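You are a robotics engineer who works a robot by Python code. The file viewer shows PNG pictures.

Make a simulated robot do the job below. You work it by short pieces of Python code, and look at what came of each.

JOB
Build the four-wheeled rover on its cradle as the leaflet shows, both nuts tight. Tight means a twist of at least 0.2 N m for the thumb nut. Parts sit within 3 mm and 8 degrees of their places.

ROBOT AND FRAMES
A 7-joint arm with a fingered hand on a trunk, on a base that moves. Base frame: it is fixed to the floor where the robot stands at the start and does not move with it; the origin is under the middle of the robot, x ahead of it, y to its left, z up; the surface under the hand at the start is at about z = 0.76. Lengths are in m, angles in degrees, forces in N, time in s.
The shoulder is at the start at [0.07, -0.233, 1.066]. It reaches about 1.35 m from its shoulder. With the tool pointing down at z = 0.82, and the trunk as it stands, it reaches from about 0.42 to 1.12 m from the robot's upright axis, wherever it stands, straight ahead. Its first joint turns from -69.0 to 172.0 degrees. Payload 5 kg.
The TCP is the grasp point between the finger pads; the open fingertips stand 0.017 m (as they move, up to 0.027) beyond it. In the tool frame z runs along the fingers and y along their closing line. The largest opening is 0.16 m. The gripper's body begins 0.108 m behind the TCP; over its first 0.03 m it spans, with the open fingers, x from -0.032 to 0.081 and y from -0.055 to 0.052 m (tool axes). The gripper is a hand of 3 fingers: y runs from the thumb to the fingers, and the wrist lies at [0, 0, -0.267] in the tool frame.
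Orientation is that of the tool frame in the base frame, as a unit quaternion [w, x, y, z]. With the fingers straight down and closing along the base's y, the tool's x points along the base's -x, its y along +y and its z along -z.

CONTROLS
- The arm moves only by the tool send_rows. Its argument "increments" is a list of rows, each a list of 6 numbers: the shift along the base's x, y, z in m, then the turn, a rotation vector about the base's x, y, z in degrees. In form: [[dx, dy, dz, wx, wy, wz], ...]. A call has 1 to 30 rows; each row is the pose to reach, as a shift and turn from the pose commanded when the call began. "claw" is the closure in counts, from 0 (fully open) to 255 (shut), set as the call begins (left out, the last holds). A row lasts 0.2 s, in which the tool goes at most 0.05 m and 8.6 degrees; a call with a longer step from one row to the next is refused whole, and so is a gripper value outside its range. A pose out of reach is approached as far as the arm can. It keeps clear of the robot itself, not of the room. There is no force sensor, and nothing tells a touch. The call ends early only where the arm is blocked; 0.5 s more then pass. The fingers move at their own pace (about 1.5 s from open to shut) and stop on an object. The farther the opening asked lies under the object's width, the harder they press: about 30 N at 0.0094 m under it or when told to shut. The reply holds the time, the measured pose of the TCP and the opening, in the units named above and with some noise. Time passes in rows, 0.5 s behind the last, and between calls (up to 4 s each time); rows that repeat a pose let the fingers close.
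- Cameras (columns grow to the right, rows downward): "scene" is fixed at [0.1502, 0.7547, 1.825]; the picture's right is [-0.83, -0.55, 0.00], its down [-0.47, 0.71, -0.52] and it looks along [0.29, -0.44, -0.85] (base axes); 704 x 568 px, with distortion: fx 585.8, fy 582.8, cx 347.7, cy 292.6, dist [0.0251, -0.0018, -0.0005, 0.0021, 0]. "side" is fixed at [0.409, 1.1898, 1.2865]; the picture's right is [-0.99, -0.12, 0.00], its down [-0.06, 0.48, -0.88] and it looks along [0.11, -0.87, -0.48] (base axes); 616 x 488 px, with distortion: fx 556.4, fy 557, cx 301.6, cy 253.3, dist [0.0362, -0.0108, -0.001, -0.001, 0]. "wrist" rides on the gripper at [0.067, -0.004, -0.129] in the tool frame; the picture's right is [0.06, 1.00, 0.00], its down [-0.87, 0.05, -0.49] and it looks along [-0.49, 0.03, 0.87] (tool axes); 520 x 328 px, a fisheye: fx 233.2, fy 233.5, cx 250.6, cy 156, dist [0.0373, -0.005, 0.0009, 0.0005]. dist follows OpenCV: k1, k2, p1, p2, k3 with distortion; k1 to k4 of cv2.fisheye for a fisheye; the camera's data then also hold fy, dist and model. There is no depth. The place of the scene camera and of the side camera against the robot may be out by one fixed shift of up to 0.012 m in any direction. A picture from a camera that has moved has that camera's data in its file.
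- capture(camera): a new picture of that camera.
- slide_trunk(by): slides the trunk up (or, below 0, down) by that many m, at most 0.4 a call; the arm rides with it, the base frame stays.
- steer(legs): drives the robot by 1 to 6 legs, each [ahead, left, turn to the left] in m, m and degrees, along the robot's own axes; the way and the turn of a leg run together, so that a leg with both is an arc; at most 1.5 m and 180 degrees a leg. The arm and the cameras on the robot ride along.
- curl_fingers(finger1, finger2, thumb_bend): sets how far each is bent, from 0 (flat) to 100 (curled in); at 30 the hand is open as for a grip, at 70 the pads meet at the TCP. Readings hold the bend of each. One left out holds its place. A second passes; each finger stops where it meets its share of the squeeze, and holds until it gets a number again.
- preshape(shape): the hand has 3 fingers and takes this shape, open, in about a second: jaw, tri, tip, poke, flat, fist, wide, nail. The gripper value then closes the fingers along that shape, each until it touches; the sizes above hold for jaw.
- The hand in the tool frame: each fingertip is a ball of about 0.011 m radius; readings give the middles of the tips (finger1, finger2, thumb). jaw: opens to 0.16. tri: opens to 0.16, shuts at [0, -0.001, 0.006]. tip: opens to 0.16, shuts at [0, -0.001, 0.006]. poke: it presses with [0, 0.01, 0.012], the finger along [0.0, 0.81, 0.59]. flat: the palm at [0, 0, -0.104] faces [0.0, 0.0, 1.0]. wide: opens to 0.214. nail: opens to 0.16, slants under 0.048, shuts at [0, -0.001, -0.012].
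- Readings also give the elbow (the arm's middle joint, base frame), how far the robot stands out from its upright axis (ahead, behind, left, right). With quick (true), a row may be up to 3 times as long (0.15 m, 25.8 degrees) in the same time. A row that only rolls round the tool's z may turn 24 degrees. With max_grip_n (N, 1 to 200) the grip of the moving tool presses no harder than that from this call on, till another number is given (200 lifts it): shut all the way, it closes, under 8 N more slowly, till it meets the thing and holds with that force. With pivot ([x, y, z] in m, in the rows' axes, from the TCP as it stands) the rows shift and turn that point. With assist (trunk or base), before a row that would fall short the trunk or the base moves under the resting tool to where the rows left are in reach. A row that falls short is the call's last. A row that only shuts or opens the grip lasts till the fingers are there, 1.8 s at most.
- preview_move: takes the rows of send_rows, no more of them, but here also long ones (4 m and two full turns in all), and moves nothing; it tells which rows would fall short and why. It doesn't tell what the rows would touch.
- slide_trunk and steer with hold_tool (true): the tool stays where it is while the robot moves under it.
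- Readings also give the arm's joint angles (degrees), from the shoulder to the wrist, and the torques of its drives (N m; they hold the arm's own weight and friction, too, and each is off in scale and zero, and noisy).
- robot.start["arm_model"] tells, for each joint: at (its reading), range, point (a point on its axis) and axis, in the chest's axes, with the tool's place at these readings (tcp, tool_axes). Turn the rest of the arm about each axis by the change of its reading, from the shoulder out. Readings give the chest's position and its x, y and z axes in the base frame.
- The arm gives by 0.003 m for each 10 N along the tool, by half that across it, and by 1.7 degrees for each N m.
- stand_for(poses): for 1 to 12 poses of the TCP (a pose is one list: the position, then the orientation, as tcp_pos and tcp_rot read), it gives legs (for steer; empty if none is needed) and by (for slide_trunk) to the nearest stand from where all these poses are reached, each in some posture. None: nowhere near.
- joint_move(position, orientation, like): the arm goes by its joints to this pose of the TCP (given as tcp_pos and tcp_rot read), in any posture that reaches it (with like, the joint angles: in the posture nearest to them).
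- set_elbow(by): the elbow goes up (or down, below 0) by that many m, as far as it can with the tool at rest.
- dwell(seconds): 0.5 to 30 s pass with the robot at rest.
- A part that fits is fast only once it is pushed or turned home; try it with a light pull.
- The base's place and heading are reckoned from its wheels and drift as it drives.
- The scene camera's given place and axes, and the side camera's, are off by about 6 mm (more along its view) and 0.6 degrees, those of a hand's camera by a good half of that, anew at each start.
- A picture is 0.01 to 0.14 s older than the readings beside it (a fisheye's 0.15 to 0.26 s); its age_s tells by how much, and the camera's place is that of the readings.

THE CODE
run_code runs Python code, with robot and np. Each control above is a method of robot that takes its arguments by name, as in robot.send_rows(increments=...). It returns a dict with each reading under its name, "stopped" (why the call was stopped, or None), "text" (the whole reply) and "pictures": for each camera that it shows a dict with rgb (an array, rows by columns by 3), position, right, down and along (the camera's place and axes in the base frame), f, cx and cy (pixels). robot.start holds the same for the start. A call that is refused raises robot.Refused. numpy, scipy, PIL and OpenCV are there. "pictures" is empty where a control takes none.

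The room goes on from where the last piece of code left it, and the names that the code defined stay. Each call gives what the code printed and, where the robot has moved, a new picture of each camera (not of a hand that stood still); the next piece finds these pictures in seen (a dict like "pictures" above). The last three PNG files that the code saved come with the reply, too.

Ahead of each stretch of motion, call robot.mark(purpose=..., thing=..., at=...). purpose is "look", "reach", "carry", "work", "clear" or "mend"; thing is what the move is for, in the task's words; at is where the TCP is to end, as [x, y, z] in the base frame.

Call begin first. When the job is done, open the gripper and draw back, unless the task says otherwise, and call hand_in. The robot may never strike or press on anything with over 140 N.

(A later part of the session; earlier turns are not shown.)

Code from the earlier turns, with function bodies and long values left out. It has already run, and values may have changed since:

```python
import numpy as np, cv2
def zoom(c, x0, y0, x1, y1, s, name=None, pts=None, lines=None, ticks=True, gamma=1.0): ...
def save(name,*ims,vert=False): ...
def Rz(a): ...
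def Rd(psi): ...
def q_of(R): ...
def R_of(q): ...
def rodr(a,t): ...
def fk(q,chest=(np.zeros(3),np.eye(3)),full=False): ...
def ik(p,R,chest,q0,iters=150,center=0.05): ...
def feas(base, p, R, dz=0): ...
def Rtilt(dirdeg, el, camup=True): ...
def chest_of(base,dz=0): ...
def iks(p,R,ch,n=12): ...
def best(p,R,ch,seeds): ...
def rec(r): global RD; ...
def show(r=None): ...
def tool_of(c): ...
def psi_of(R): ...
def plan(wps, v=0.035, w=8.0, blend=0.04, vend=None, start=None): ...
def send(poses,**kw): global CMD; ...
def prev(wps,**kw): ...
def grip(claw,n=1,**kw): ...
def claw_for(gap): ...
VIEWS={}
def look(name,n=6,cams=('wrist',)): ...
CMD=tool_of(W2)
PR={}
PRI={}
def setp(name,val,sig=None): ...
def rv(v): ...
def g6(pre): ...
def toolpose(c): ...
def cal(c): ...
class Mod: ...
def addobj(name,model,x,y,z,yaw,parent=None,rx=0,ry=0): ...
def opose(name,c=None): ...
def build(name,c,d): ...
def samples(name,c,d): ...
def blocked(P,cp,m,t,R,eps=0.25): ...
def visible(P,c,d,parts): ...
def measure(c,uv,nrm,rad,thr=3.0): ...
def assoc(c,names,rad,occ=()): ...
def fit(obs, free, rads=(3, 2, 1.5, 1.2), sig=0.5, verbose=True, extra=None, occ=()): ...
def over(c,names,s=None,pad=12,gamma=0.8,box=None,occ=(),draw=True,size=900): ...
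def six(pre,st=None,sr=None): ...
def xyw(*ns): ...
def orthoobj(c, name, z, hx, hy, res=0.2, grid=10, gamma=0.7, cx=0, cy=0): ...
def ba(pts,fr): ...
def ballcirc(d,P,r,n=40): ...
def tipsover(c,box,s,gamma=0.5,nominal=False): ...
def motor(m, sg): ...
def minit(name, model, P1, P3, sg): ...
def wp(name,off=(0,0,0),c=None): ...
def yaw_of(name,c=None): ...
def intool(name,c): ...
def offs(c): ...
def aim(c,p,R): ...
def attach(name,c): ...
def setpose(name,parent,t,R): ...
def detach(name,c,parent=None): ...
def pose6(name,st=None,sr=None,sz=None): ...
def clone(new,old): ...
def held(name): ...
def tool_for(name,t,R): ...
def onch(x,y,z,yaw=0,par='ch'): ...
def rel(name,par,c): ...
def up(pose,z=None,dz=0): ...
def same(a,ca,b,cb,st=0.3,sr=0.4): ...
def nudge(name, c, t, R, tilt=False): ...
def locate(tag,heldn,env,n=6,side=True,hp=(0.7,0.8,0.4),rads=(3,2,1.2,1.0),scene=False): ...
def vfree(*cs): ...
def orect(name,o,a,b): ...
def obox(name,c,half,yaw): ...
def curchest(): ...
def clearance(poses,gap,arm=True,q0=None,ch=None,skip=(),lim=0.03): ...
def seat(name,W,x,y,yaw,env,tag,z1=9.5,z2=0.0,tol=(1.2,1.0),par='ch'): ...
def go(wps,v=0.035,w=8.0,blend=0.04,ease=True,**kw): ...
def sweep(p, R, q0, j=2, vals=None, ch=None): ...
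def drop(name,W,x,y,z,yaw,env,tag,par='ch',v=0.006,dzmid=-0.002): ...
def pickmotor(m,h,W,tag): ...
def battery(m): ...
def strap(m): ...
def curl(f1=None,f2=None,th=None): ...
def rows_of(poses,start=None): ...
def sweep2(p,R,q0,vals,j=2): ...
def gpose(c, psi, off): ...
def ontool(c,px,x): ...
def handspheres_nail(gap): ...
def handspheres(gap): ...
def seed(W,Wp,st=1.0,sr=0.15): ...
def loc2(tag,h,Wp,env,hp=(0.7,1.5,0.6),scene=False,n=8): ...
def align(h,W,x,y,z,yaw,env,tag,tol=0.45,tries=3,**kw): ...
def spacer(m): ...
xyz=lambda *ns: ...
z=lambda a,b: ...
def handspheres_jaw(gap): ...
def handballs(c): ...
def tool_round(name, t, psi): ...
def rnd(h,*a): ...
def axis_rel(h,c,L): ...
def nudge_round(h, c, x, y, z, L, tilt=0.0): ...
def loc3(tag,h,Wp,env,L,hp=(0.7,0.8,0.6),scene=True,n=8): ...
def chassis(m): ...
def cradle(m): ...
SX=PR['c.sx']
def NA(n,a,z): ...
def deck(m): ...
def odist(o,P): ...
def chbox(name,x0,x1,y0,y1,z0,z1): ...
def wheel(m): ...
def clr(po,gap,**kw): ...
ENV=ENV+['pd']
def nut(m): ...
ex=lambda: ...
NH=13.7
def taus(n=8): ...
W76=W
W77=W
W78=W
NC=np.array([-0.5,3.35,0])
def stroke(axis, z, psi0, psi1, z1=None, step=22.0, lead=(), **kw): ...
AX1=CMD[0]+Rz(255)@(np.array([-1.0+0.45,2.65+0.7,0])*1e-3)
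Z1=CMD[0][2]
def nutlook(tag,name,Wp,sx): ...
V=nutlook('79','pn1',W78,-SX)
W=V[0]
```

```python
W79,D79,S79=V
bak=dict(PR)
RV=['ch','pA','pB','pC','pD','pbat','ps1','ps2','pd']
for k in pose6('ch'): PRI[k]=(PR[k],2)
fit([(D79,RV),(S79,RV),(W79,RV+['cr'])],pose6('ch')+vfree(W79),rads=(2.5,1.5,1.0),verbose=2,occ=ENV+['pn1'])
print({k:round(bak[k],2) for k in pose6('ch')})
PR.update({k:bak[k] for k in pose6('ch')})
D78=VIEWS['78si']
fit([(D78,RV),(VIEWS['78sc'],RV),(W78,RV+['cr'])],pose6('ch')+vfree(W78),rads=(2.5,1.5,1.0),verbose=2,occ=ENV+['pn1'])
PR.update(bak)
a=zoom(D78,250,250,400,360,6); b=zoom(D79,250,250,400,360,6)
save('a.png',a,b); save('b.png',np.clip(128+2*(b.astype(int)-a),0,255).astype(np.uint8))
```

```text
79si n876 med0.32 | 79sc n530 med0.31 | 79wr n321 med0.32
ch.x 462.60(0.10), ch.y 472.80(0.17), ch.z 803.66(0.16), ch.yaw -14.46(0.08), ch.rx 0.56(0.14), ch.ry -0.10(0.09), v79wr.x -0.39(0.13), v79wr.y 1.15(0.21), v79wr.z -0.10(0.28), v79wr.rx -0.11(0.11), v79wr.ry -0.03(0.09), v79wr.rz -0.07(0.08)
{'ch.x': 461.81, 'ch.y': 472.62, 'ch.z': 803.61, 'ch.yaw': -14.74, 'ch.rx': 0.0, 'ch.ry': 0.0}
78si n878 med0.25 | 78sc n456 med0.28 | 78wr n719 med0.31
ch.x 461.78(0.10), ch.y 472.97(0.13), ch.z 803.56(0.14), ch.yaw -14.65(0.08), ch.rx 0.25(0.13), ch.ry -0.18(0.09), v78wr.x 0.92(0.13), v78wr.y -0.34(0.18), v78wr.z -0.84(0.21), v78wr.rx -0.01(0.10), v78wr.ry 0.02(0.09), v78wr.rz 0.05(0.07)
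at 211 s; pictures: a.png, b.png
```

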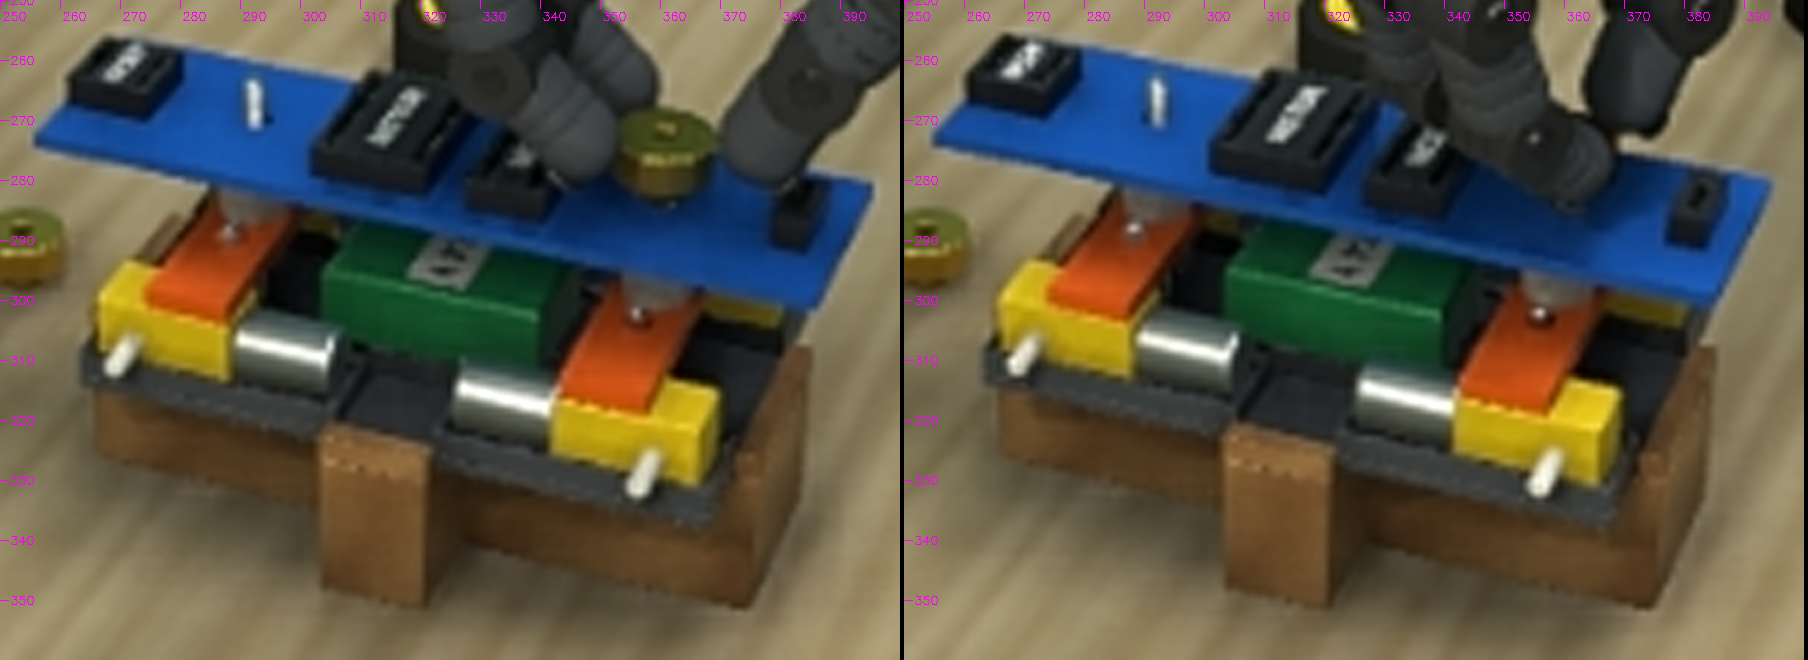

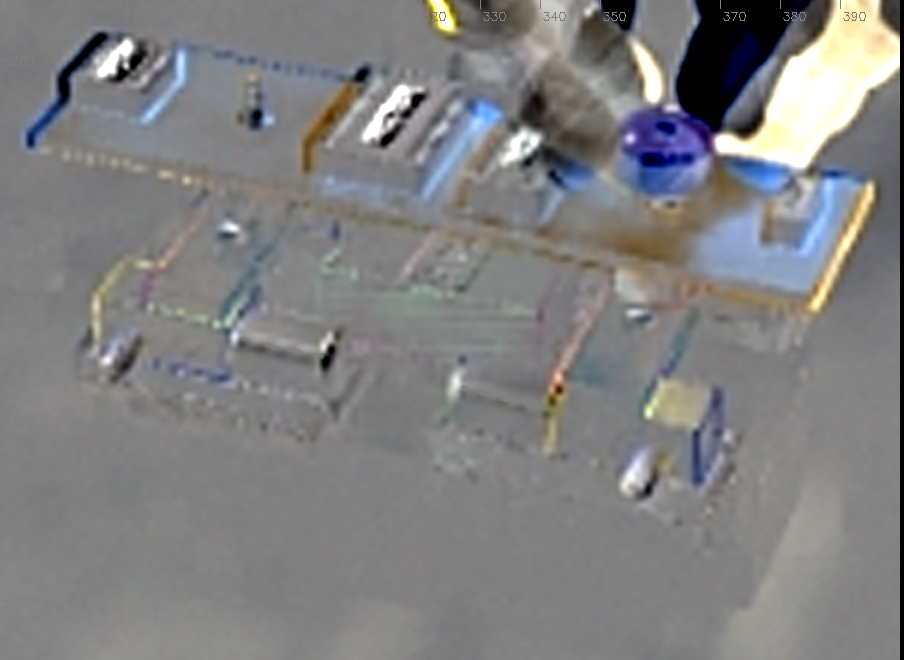

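```python
def trackch(V,occ=()):
    W=V[0]
    for k in xyw('ch','pd'): PRI[k]=(PR[k],1.0 if k[-1]!='w' else 0.5)
    fit([(W,RV+['cr'])]+[(c,RV) for c in V[1:]],xyw('ch','pd')+vfree(W),rads=(2,1.2,1.0),verbose=True,occ=ENV+list(occ))
stroke(AX1,Z1,-45,280,lead=[CMD]*2,claw=claw_for(0.022)); show()
V=look('80',8,('wrist','side','scene')); W=V[0]; seed(W,W78,1.5); trackch(V,['pn1'])
def nutfit(V,name):
    W=V[0]
    for k in('x','y'): PRI[name+'.'+k]=({'x':-SX if name=='pn1' else SX,'y':0}[k],0.3)
    PR[name+'.rx']=PR[name+'.ry']=0; PRI[name+'.z']=(PR[name+'.z'],3)
    fit([(c,[name]) for c in V],xyz(name),rads=(3,2,1.2,1.0),occ=ENV)
    print('in tool',np.round(intool(name,W)[0],2),'TCP over chassis %.2f'%((toolpose(W)[0][2]-PR['ch.z']*1e-3)*1e3),'offs',np.round(offs(W)[0]*1e3,2))
    save('a.png',over(W,[name],occ=ENV,size=600,pad=25),over(V[1],[name],occ=ENV,size=600,pad=25))
nutfit(V,'pn1')
```

```text
t 215.4 stop None p [0.4044 0.4843 0.8857] psi -79.86 z [-0.0002  0.0028 -1.    ] gap 0.0224 q [98.3, 11.1, -127.2, 132.1, -57.1, -16.6, -158.7] 
  tau [44.18, 2.32, 10.73, 3.6, -0.21, 0.0, -0.26] tips [[0.0152, 0.0227, 0.0054], [-0.0152, 0.0211, 0.007], [-0.0003, -0.0226, 0.0052]] base [-0.0282, 0.4374, 7.7] chest [-0.0226, 0.4306, 1.4178]
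80 tool [0.4064 0.4822 0.8843] psi -79.96 z [ 0.0003  0.0043 -1.    ] meas-cmd mm [-0.8  -3.23  0.7 ] deg [ 0.25 -0.02  0.04] gap 0.0224
80wr n530 med0.37 | 80si n865 med0.25 | 80sc n507 med0.30
ch.x 462.50(0.09), ch.y 472.64(0.09), ch.yaw -14.57(0.08), pd.x 1.08(0.11), pd.y 0.44(0.13), pd.yaw 0.09(0.10)
80wr n66 med0.31 | 80si n59 med0.23 | 80sc n36 med0.51
pn1.x -53.67(0.10), pn1.y -0.30(0.15), pn1.z 71.46(0.28)
in tool [-1.57  3.36 -9.45] TCP over chassis 80.90 offs [ 0.19 -1.71  0.89]
at 215 s; pictures: scene, wrist, side, a.png
```

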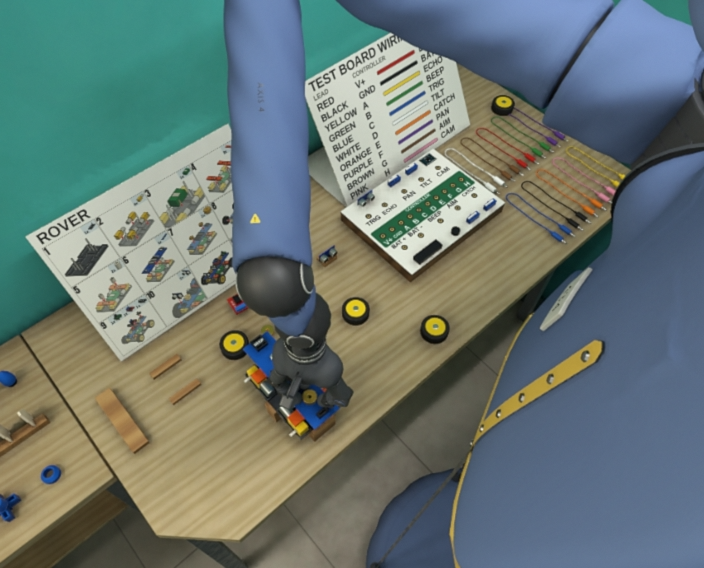

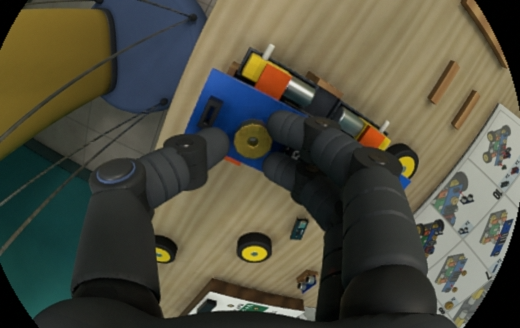

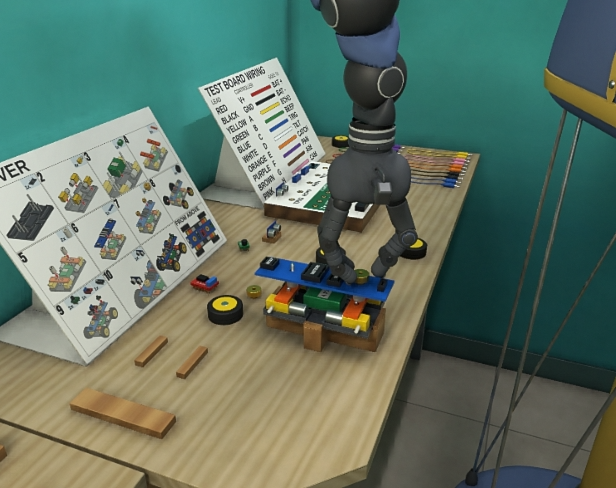

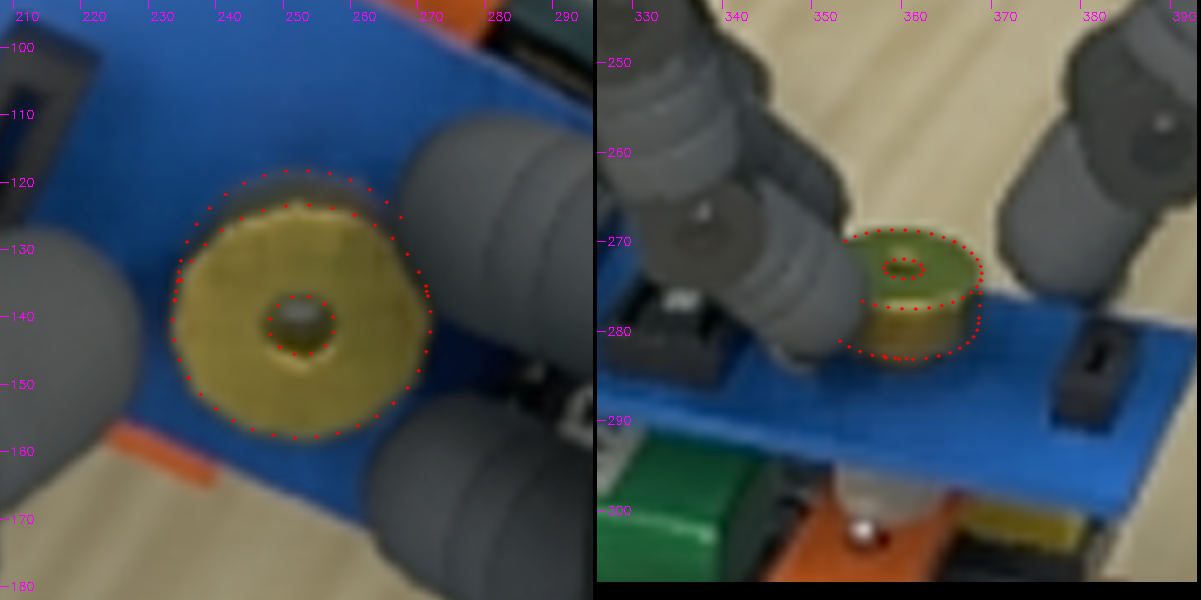

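```python
def cycle(axis,z,tag,name,Wp,F=4,hi=280,lo=-45,gap=0.022,back=True):
    stroke(axis,z,hi,lo,lead=[gpose(np.r_[axis[:2],z],hi,NC)]*3,claw=255,max_grip_n=F)
    print('end of stroke: tau7',RD['joint torques'][6],'gap',RD['finger_gap'],'tips',RD['fingertips'],'q7',RD['joint angles'][6],'z %.4f'%RD['tcp_pos'][2])
    if not back: return None
    stroke(axis,z,lo,hi,lead=[CMD]*2,claw=claw_for(gap))
    V=look(tag,8,('wrist','side','scene')); seed(V[0],Wp,1.5); trackch(V,[name]); nutfit(V,name); return V
AX1=AX1+np.array([0.0002,0.0001,0]); Z1=0.8841
V=cycle(AX1,Z1,'81','pn1',W); W=V[0]
```

```text
end of stroke: tau7 -0.24 gap 0.0122 tips [[0.0146, 0.0151, 0.0061], [-0.0154, 0.0151, 0.0064], [-0.0001, -0.0161, 0.0048]] q7 164.7 z 0.8866
81 tool [0.4053 0.4848 0.8856] psi -80.13 z [-0.0031 -0.0009 -1.    ] meas-cmd mm [-2.14 -0.66  1.51] deg [-0.05  0.18 -0.13] gap 0.0224
81wr n536 med0.40 | 81si n872 med0.25 | 81sc n489 med0.29
ch.x 462.14(0.09), ch.y 472.53(0.09), ch.yaw -15.00(0.08), pd.x 1.03(0.11), pd.y 0.48(0.13), pd.yaw 0.62(0.10)
81wr n57 med0.26 | 81si n61 med0.14 | 81sc n38 med0.37
pn1.x -53.62(0.10), pn1.y 0.14(0.14), pn1.z 70.87(0.26)
in tool [ -1.6    3.37 -10.08] TCP over chassis 80.97 offs [-0.07 -1.1   0.48]
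at 225 s; pictures: scene, wrist, side, a.png
```

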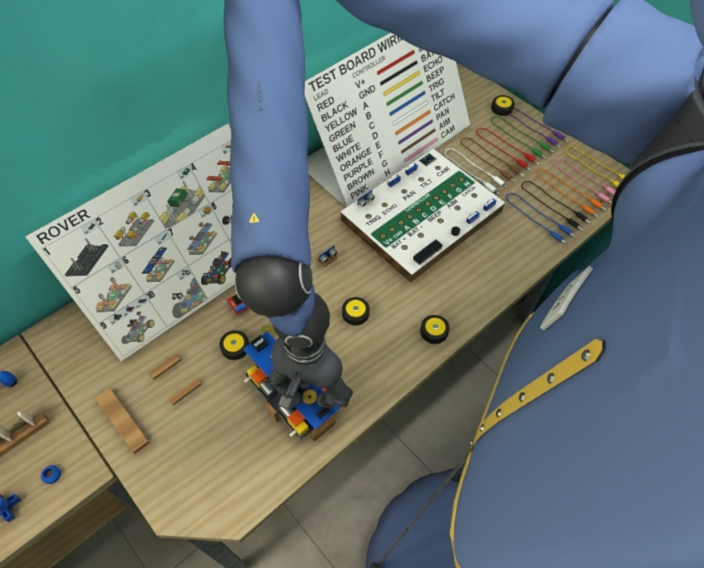

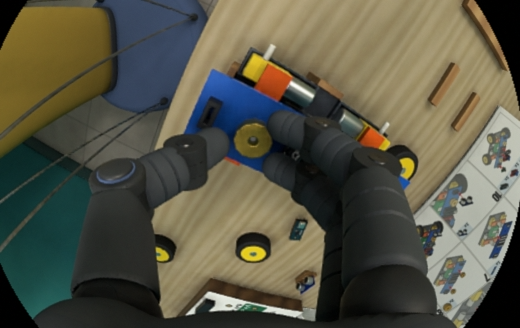

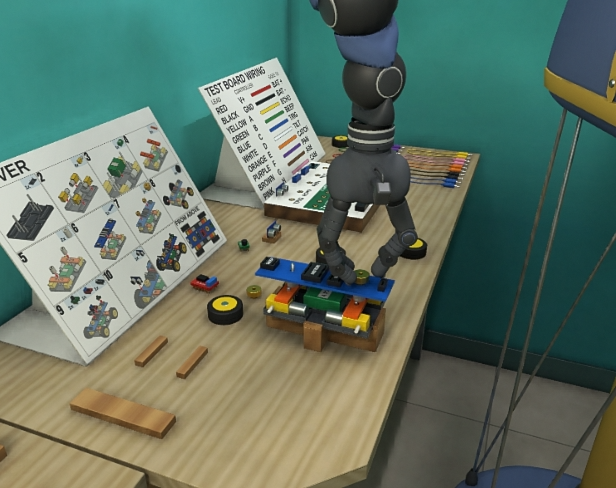

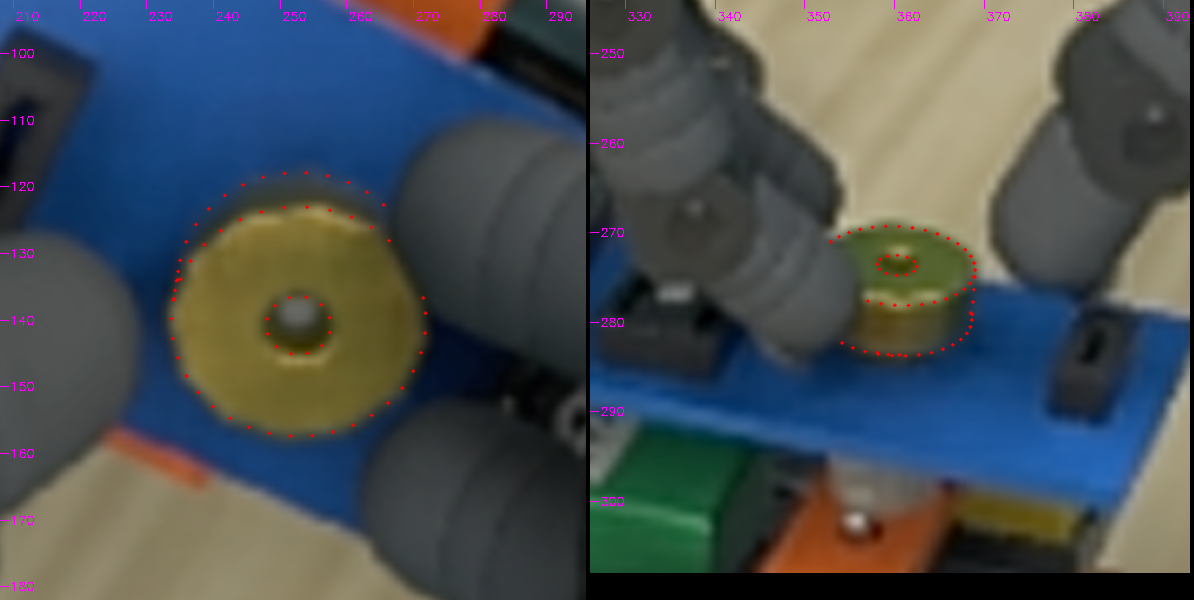

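```python
def strokep(axis,zs,psi0,psi1,step=22.5):
    d=abs(psi1-psi0); n=int(np.ceil(d/step))+1; w=np.ones(n); w[0]=w[-1]=0.5
    f=np.cumsum(w)/w.sum(); zs=list(zs)+[zs[-1]]*n
    return [gpose(np.r_[axis[:2],z],psi0+(psi1-psi0)*s,NC) for s,z in zip(f,zs)]
def fwd(axis,z,dz,F=4,hi=280,lo=-45,nlead=3):
    send([gpose(np.r_[axis[:2],z],hi,NC)]*nlead+strokep(axis,[z-dz/2,z-dz],hi,lo),claw=255,max_grip_n=F)
    print('end of stroke: tau7',RD['joint torques'][6],'gap',RD['finger_gap'],'tips',np.round(np.array(RD['fingertips'])[:,1]*1e3,1),'q7',RD['joint angles'][6],'z %.4f'%RD['tcp_pos'][2])
def back(axis,z,hi=280,lo=-45,gap=0.02):
    send([gpose(np.r_[axis[:2],z],lo,NC)]*2+strokep(axis,[z],lo,hi),claw=claw_for(gap))
def nl(tag,name,Wp):
    V=look(tag,8,('wrist','side','scene')); seed(V[0],Wp,1.5); trackch(V,[name]); nutfit(V,name); return V
Z1=0.8843
fwd(AX1,Z1,0.001); back(AX1,Z1)
V=nl('82','pn1',W); W=V[0]
if PR['pn1.z']<70.7:
    fwd(AX1,Z1,0.0012); back(AX1,Z1)
    V=nl('83','pn1',W); W=V[0]
```

```text
end of stroke: tau7 -0.25 gap 0.0102 tips [ 14.1  15.1 -15.9] q7 164.9 z 0.8873
82 tool [0.4058 0.4844 0.8856] psi -80.12 z [ 0.0008  0.0025 -1.    ] meas-cmd mm [-1.62 -1.11  1.35] deg [ 0.14 -0.04 -0.12] gap 0.0184
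82wr n558 med0.36 | 82si n871 med0.24 | 82sc n510 med0.30
ch.x 462.07(0.09), ch.y 472.61(0.09), ch.yaw -15.03(0.08), pd.x 0.07(0.11), pd.y 0.75(0.13), pd.yaw 0.13(0.10)
82wr n55 med0.29 | 82si n58 med0.18 | 82sc n34 med0.34
pn1.x -53.68(0.10), pn1.y 0.01(0.15), pn1.z 70.15(0.27)
in tool [ -1.46   3.32 -11.46] TCP over chassis 81.60 offs [-0.25 -0.98  0.91]
end of stroke: tau7 -0.29 gap 0.0104 tips [ 14.   14.4 -14. ] q7 165.0 z 0.8863
83 tool [0.4083 0.4846 0.8856] psi -79.88 z [-0.0004  0.0006 -1.    ] meas-cmd mm [ 0.9  -0.89  1.25] deg [0.03 0.02 0.12] gap 0.0195
83wr n379 med0.48 | 83si n867 med0.24 | 83sc n502 med0.29
ch.x 462.08(0.10), ch.y 472.32(0.10), ch.yaw -14.93(0.08), pd.x -0.27(0.14), pd.y 0.48(0.15), pd.yaw 0.50(0.12)
83wr n50 med0.54 | 83si n59 med0.32 | 83sc n39 med0.62
pn1.x -53.76(0.12), pn1.y -0.77(0.18), pn1.z 69.46(0.31)
in tool [ -1.35   2.51 -11.56] TCP over chassis 81.02 offs [ 0.25 -1.83  0.33]
at 243 s; pictures: scene, wrist, side, a.png
```

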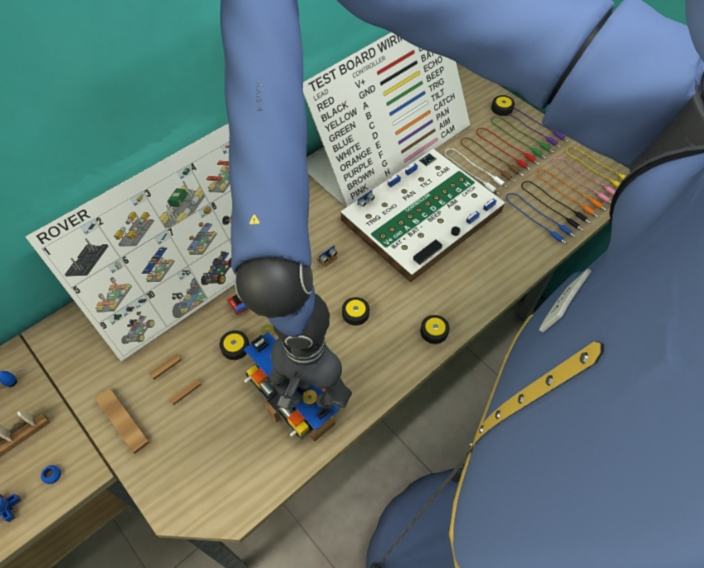

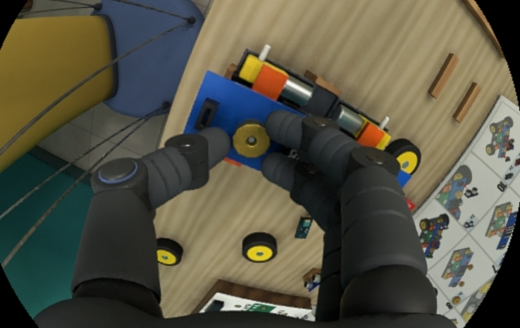

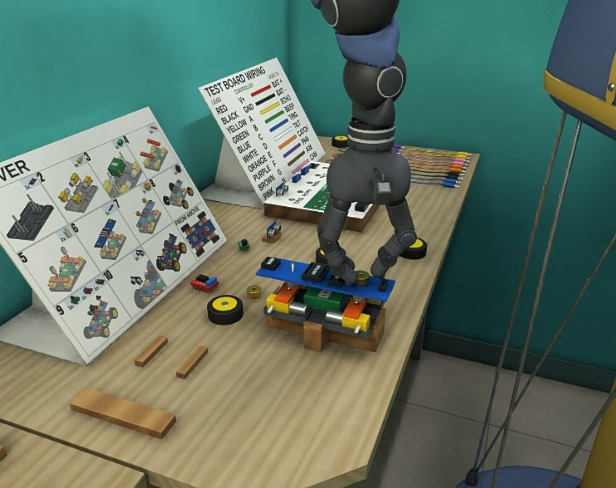

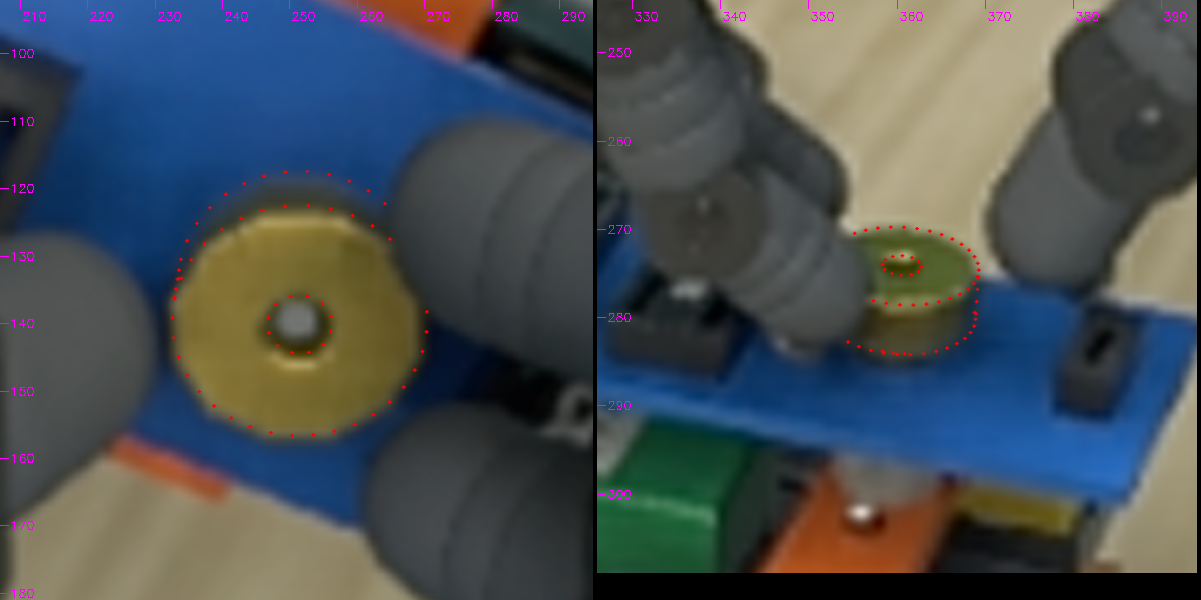

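```python
def back(axis,z,hi=280,lo=-45,gap=0.02):
    po=strokep(axis,[z],lo,hi); send([gpose(np.r_[axis[:2],z],lo,NC)]*2+po+po[-1:],claw=claw_for(gap))
fwd(AX1,Z1,0.0015); back(AX1,Z1)
V=nl('84','pn1',W); W=V[0]
fwd(AX1,Z1,0.0018)
W85=look('85',6); seed(W85,W79); fit([(W85,ENV)],vfree(W85),rads=(3,2,1.2),verbose=False,occ=['pn1']); print('TCP over chassis',(toolpose(W85)[0][2]*1e3-PR['ch.z']))
save('b.png',over(W85,['pn1'],occ=ENV,size=600,pad=25,gamma=0.6))
```

```text
end of stroke: tau7 -0.25 gap 0.0057 tips [ 12.1  13.4 -12.2] q7 164.6 z 0.8869
84 tool [0.4088 0.4845 0.8853] psi -79.87 z [-0.0005  0.0013 -1.    ] meas-cmd mm [ 1.4  -1.    1.01] deg [0.07 0.03 0.13] gap 0.0206
84wr n544 med0.39 | 84si n862 med0.23 | 84sc n496 med0.27
ch.x 462.01(0.09), ch.y 472.53(0.09), ch.yaw -15.10(0.08), pd.x 0.04(0.11), pd.y 0.49(0.13), pd.yaw 0.19(0.10)
84wr n56 med0.31 | 84si n54 med0.15 | 84sc n32 med0.38
pn1.x -53.60(0.10), pn1.y -0.17(0.15), pn1.z 68.53(0.28)
in tool [ -0.55   2.92 -12.87] TCP over chassis 81.40 offs [-0.01 -0.24  0.71]
end of stroke: tau7 -0.23 gap 0.003 tips [  3.7  11.3 -10.5] q7 164.6 z 0.8873
85 tool [0.4097 0.4831 0.8863] psi -44.98 z [-0.0036  0.0033 -1.    ] meas-cmd mm [ 1.05 -0.72  3.77] deg [0.19 0.21 0.02] gap 0.003
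TCP over chassis 81.53246890278524
at 257 s; pictures: scene, wrist, side, a.png, b.png
```

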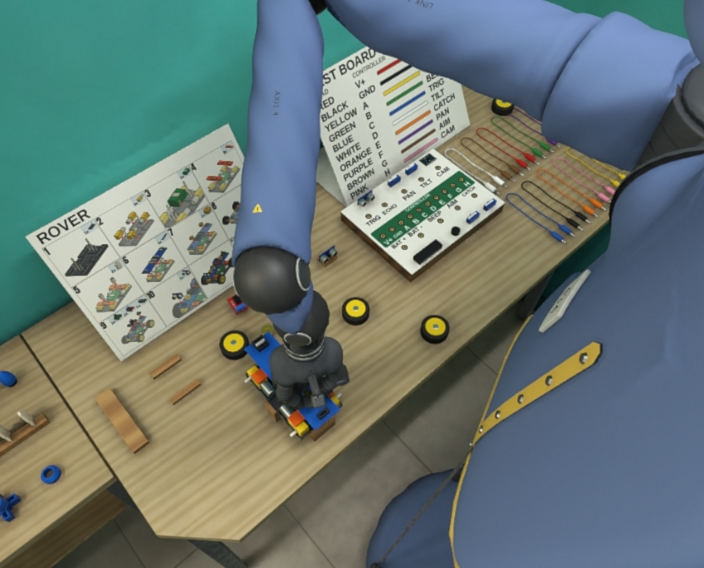

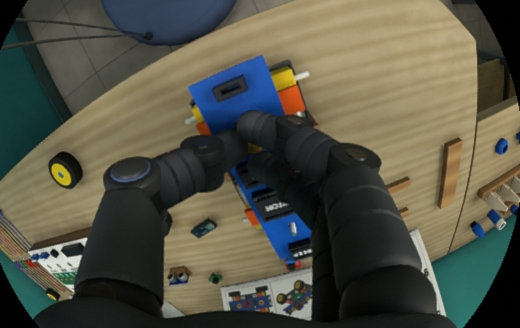

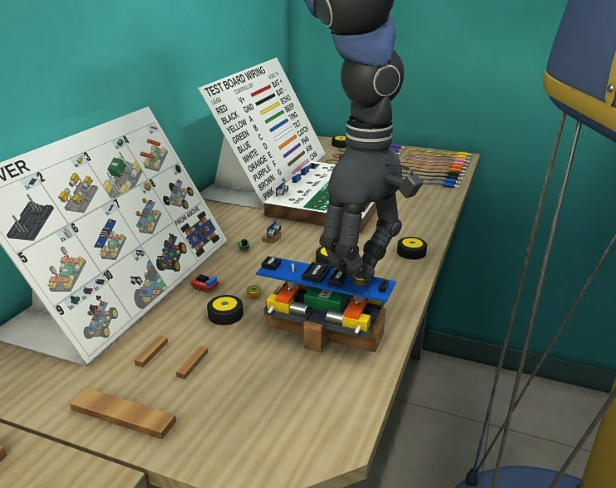

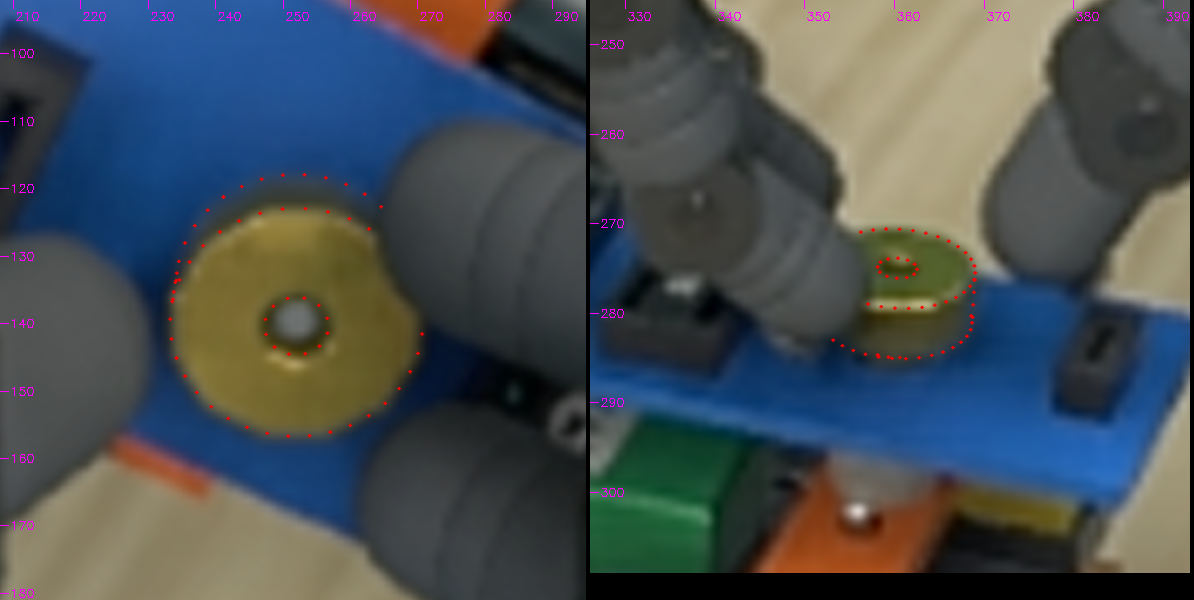

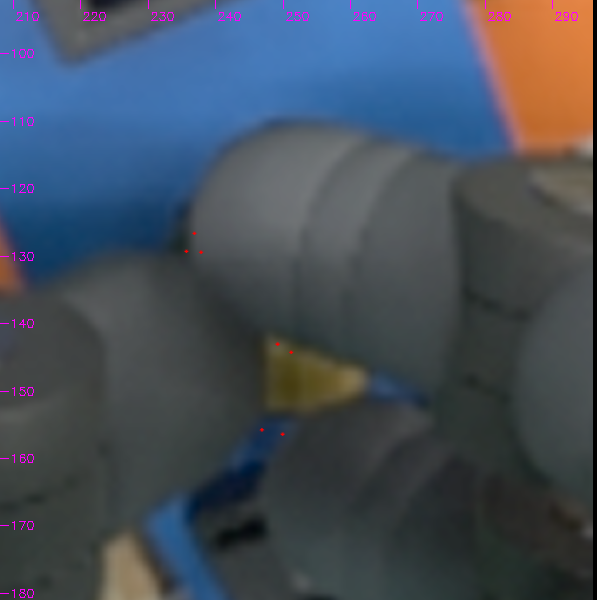

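```python
ZU=0.887
po=strokep(AX1,[ZU],-45,280); send([gpose(np.r_[AX1[:2],ZU],-45,NC)]*2+po+po[-1:],claw=claw_for(0.007),max_grip_n=10); show()
V=nl('86','pn1',VIEWS['84wr']); W=V[0]
```

```text
t 261.3 stop None p [0.4056 0.4861 0.8887] psi -79.86 z [-0.0059  0.0023 -1.    ] gap 0.0072 q [99.0, 10.8, -127.4, 132.2, -56.5, -16.0, -158.6] 
  tau [44.38, 2.19, 11.04, 4.56, -0.39, 0.42, -0.29] tips [[0.0147, 0.0139, 0.0059], [-0.0153, 0.014, 0.0074], [0.0004, -0.015, 0.0054]] base [-0.0282, 0.4374, 7.7] chest [-0.0217, 0.4302, 1.4187]
86 tool [0.4066 0.4848 0.888 ] psi -79.99 z [-0.0013  0.0033 -1.    ] meas-cmd mm [-0.85 -0.66  0.96] deg [0.19 0.08 0.01] gap 0.0072
86wr n586 med0.40 | 86si n874 med0.24 | 86sc n504 med0.26
ch.x 461.55(0.09), ch.y 472.86(0.09), ch.yaw -15.07(0.07), pd.x 0.06(0.11), pd.y 0.27(0.12), pd.yaw 0.04(0.09)
86wr n34 med0.34 | 86si n36 med0.30 | 86sc n18 med0.25
pn1.x -53.59(0.15), pn1.y -0.01(0.20), pn1.z 68.14(0.39)
in tool [ -0.68   2.49 -15.47] TCP over chassis 83.61 offs [0.04 0.12 0.22]
at 261 s; pictures: scene, wrist, side, a.png
```

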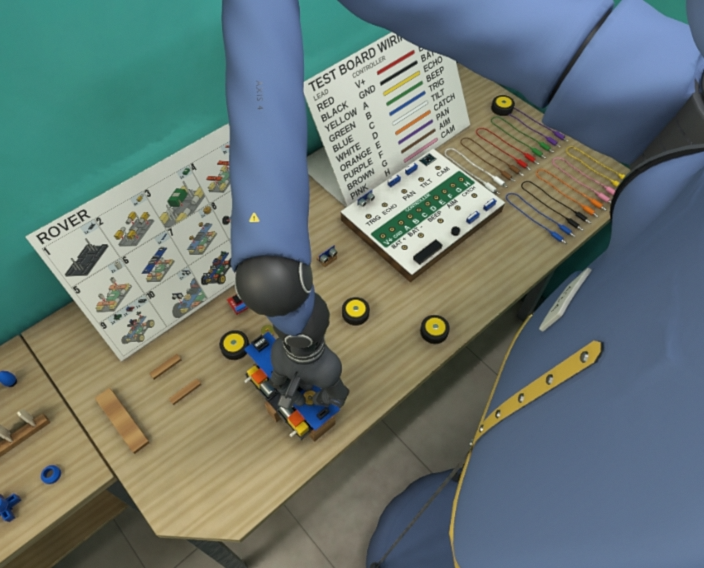

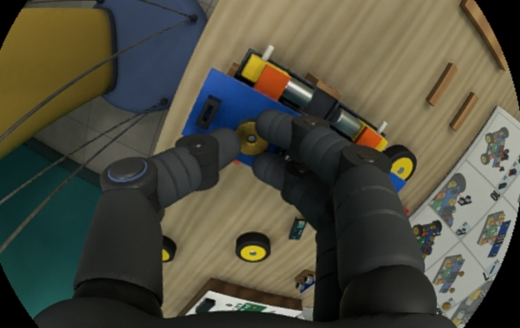

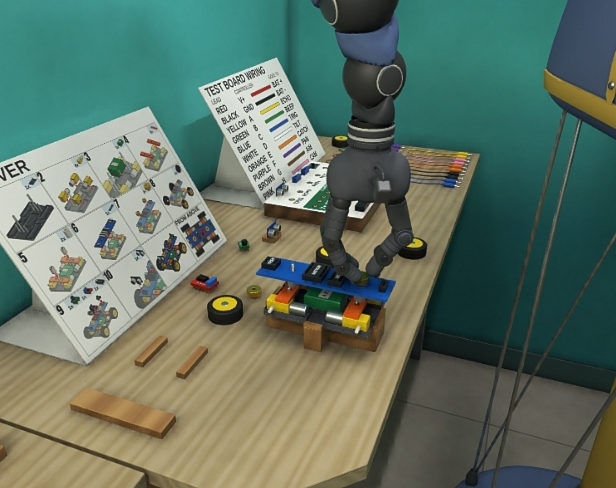

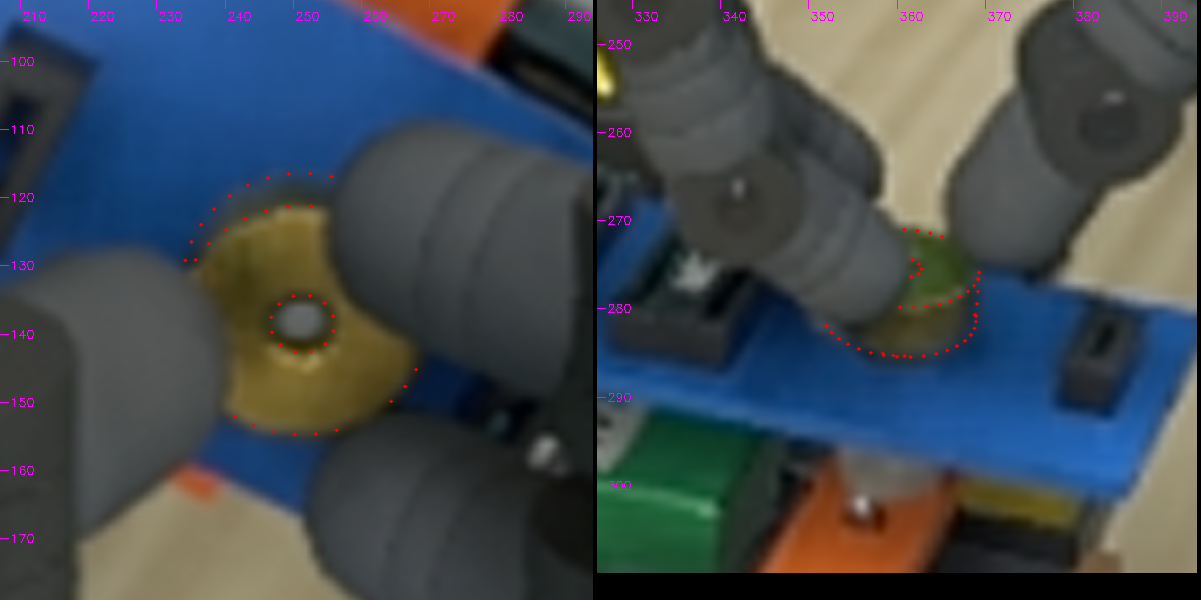

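```python
send([gpose(np.r_[AX1[:2],z],280,NC) for z in(0.884,0.882,0.881)]+strokep(AX1,[0.881],280,12)); show()
W87,D87=look('87',6,('wrist','side')); seed(W87,W79); fit([(W87,ENV)],vfree(W87),rads=(3,2,1.2),verbose=False,occ=['pn1']); print('TCP over chassis',(toolpose(W87)[0][2]*1e3-PR['ch.z']), intool('pn1',W87)[0])
save('a.png',over(W87,['pn1'],occ=ENV,size=600,pad=25,gamma=0.6),over(D87,['pn1'],occ=ENV,size=600,pad=25,gamma=0.6))
```

```text
t 265.2 stop None p [0.4075 0.4842 0.885 ] psi 12.40 z [-0.0077 -0.0029 -1.    ] gap 0.007 q [89.6, 16.9, -116.6, 131.4, -69.8, -17.2, 106.9] 
  tau [44.99, 3.78, 10.36, -0.68, -1.03, -1.75, -0.21] tips [[0.0149, 0.0108, 0.0045], [-0.0152, 0.0168, 0.0072], [-0.0008, -0.0136, 0.0042]] base [-0.0282, 0.4374, 7.7] chest [-0.0236, 0.43, 1.4181]
87 tool [0.4082 0.4841 0.8853] psi 12.40 z [-0.008  -0.0035 -1.    ] meas-cmd mm [-3.6   0.75  4.32] deg [-0.2   0.46  0.4 ] gap 0.007
TCP over chassis 81.83950671950652 [  1.9334   2.0316 -13.6742]
at 265 s; pictures: scene, wrist, side, a.png
```

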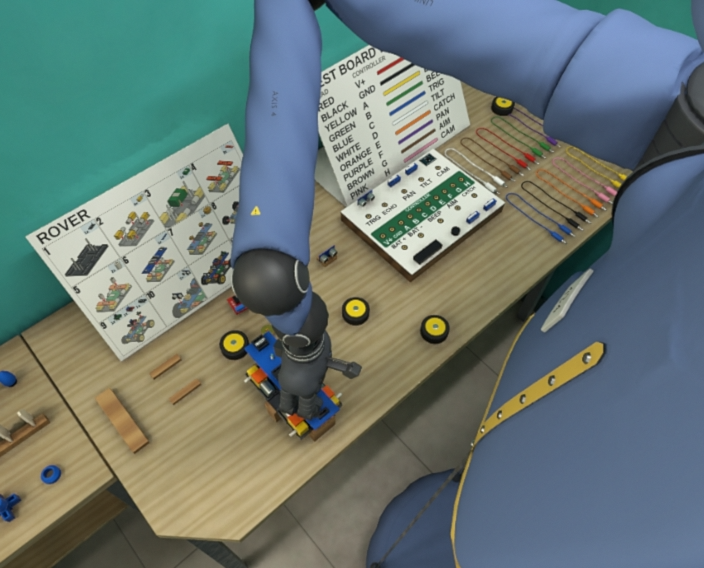

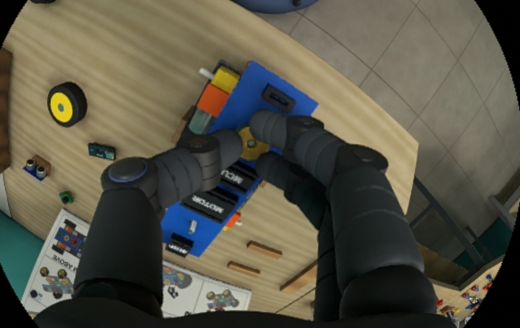

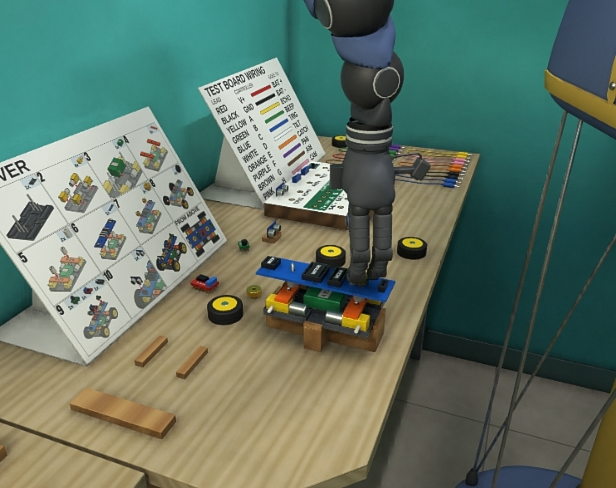

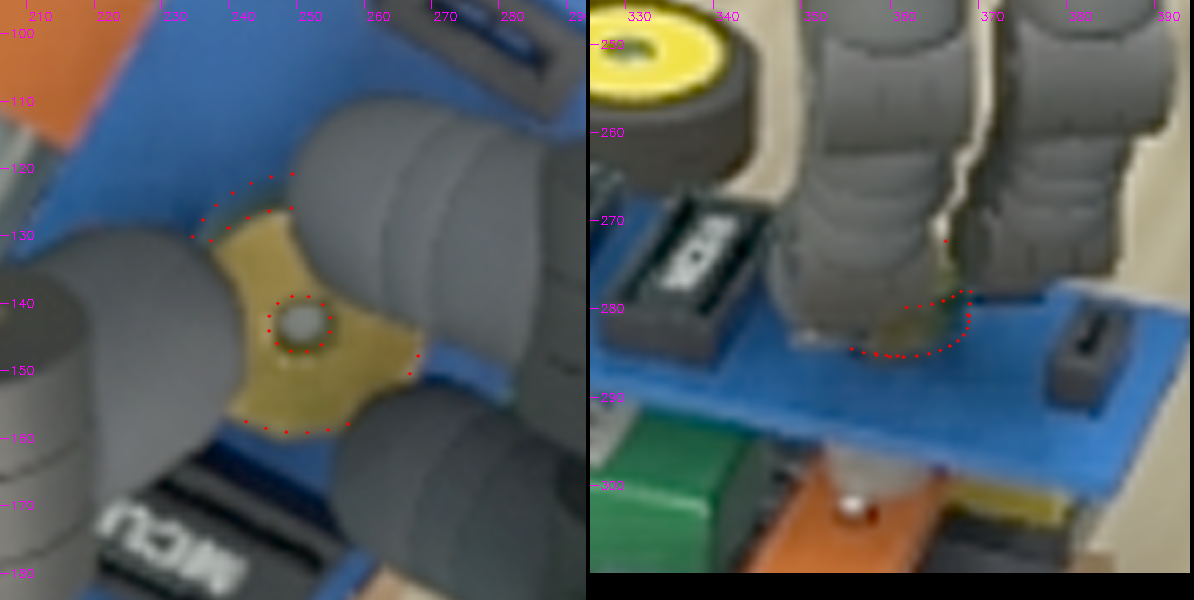

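```python
send([gpose(np.r_[AX1[:2],z],ps,NC) for z,ps in((0.884,12),(0.8855,10),(0.8855,6),(0.883,4),(0.880,4),(0.8785,4),(0.8782,4))],claw=claw_for(0.023)); show()
V=nl('88','pn1',W79); W=V[0]
save('a.png',over(W,['pn1','pd'],occ=ENV,box=(200,80,310,190),size=700,gamma=0.6),over(V[1],['pn1'],occ=ENV,size=600,pad=25,gamma=0.6))
```

```text
t 266.9 stop None p [0.4101 0.482  0.8804] psi 4.36 z [-0.004  -0.0002 -1.    ] gap 0.024 q [88.7, 17.2, -116.4, 131.1, -70.1, -18.2, 114.7] 
  tau [44.58, 1.34, 11.97, 4.47, -0.09, -0.17, -0.25] tips [[0.0154, 0.0224, 0.0056], [-0.0148, 0.0224, 0.0053], [-0.0006, -0.0244, 0.0057]] base [-0.0282, 0.4374, 7.7] chest [-0.0228, 0.4302, 1.4158]
88 tool [0.4114 0.4841 0.8797] psi 4.22 z [-0.0022 -0.0007 -1.    ] meas-cmd mm [0.02 0.81 1.55] deg [-0.04  0.13  0.22] gap 0.024
88wr n545 med0.21 | 88si n866 med0.24 | 88sc n554 med0.29
ch.x 462.23(0.08), ch.y 472.54(0.10), ch.yaw -14.97(0.07), pd.x -0.19(0.09), pd.y -0.24(0.10), pd.yaw -0.27(0.08)
88wr n68 med0.22 | 88si n19 med0.30 | 88sc n21 med0.05
pn1.x -53.77(0.15), pn1.y 0.24(0.09), pn1.z 68.64(0.33)
in tool [-0.64  2.78 -7.76] TCP over chassis 76.41 offs [-0.18  0.68  1.82]
at 267 s; pictures: scene, wrist, side, a.png
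```

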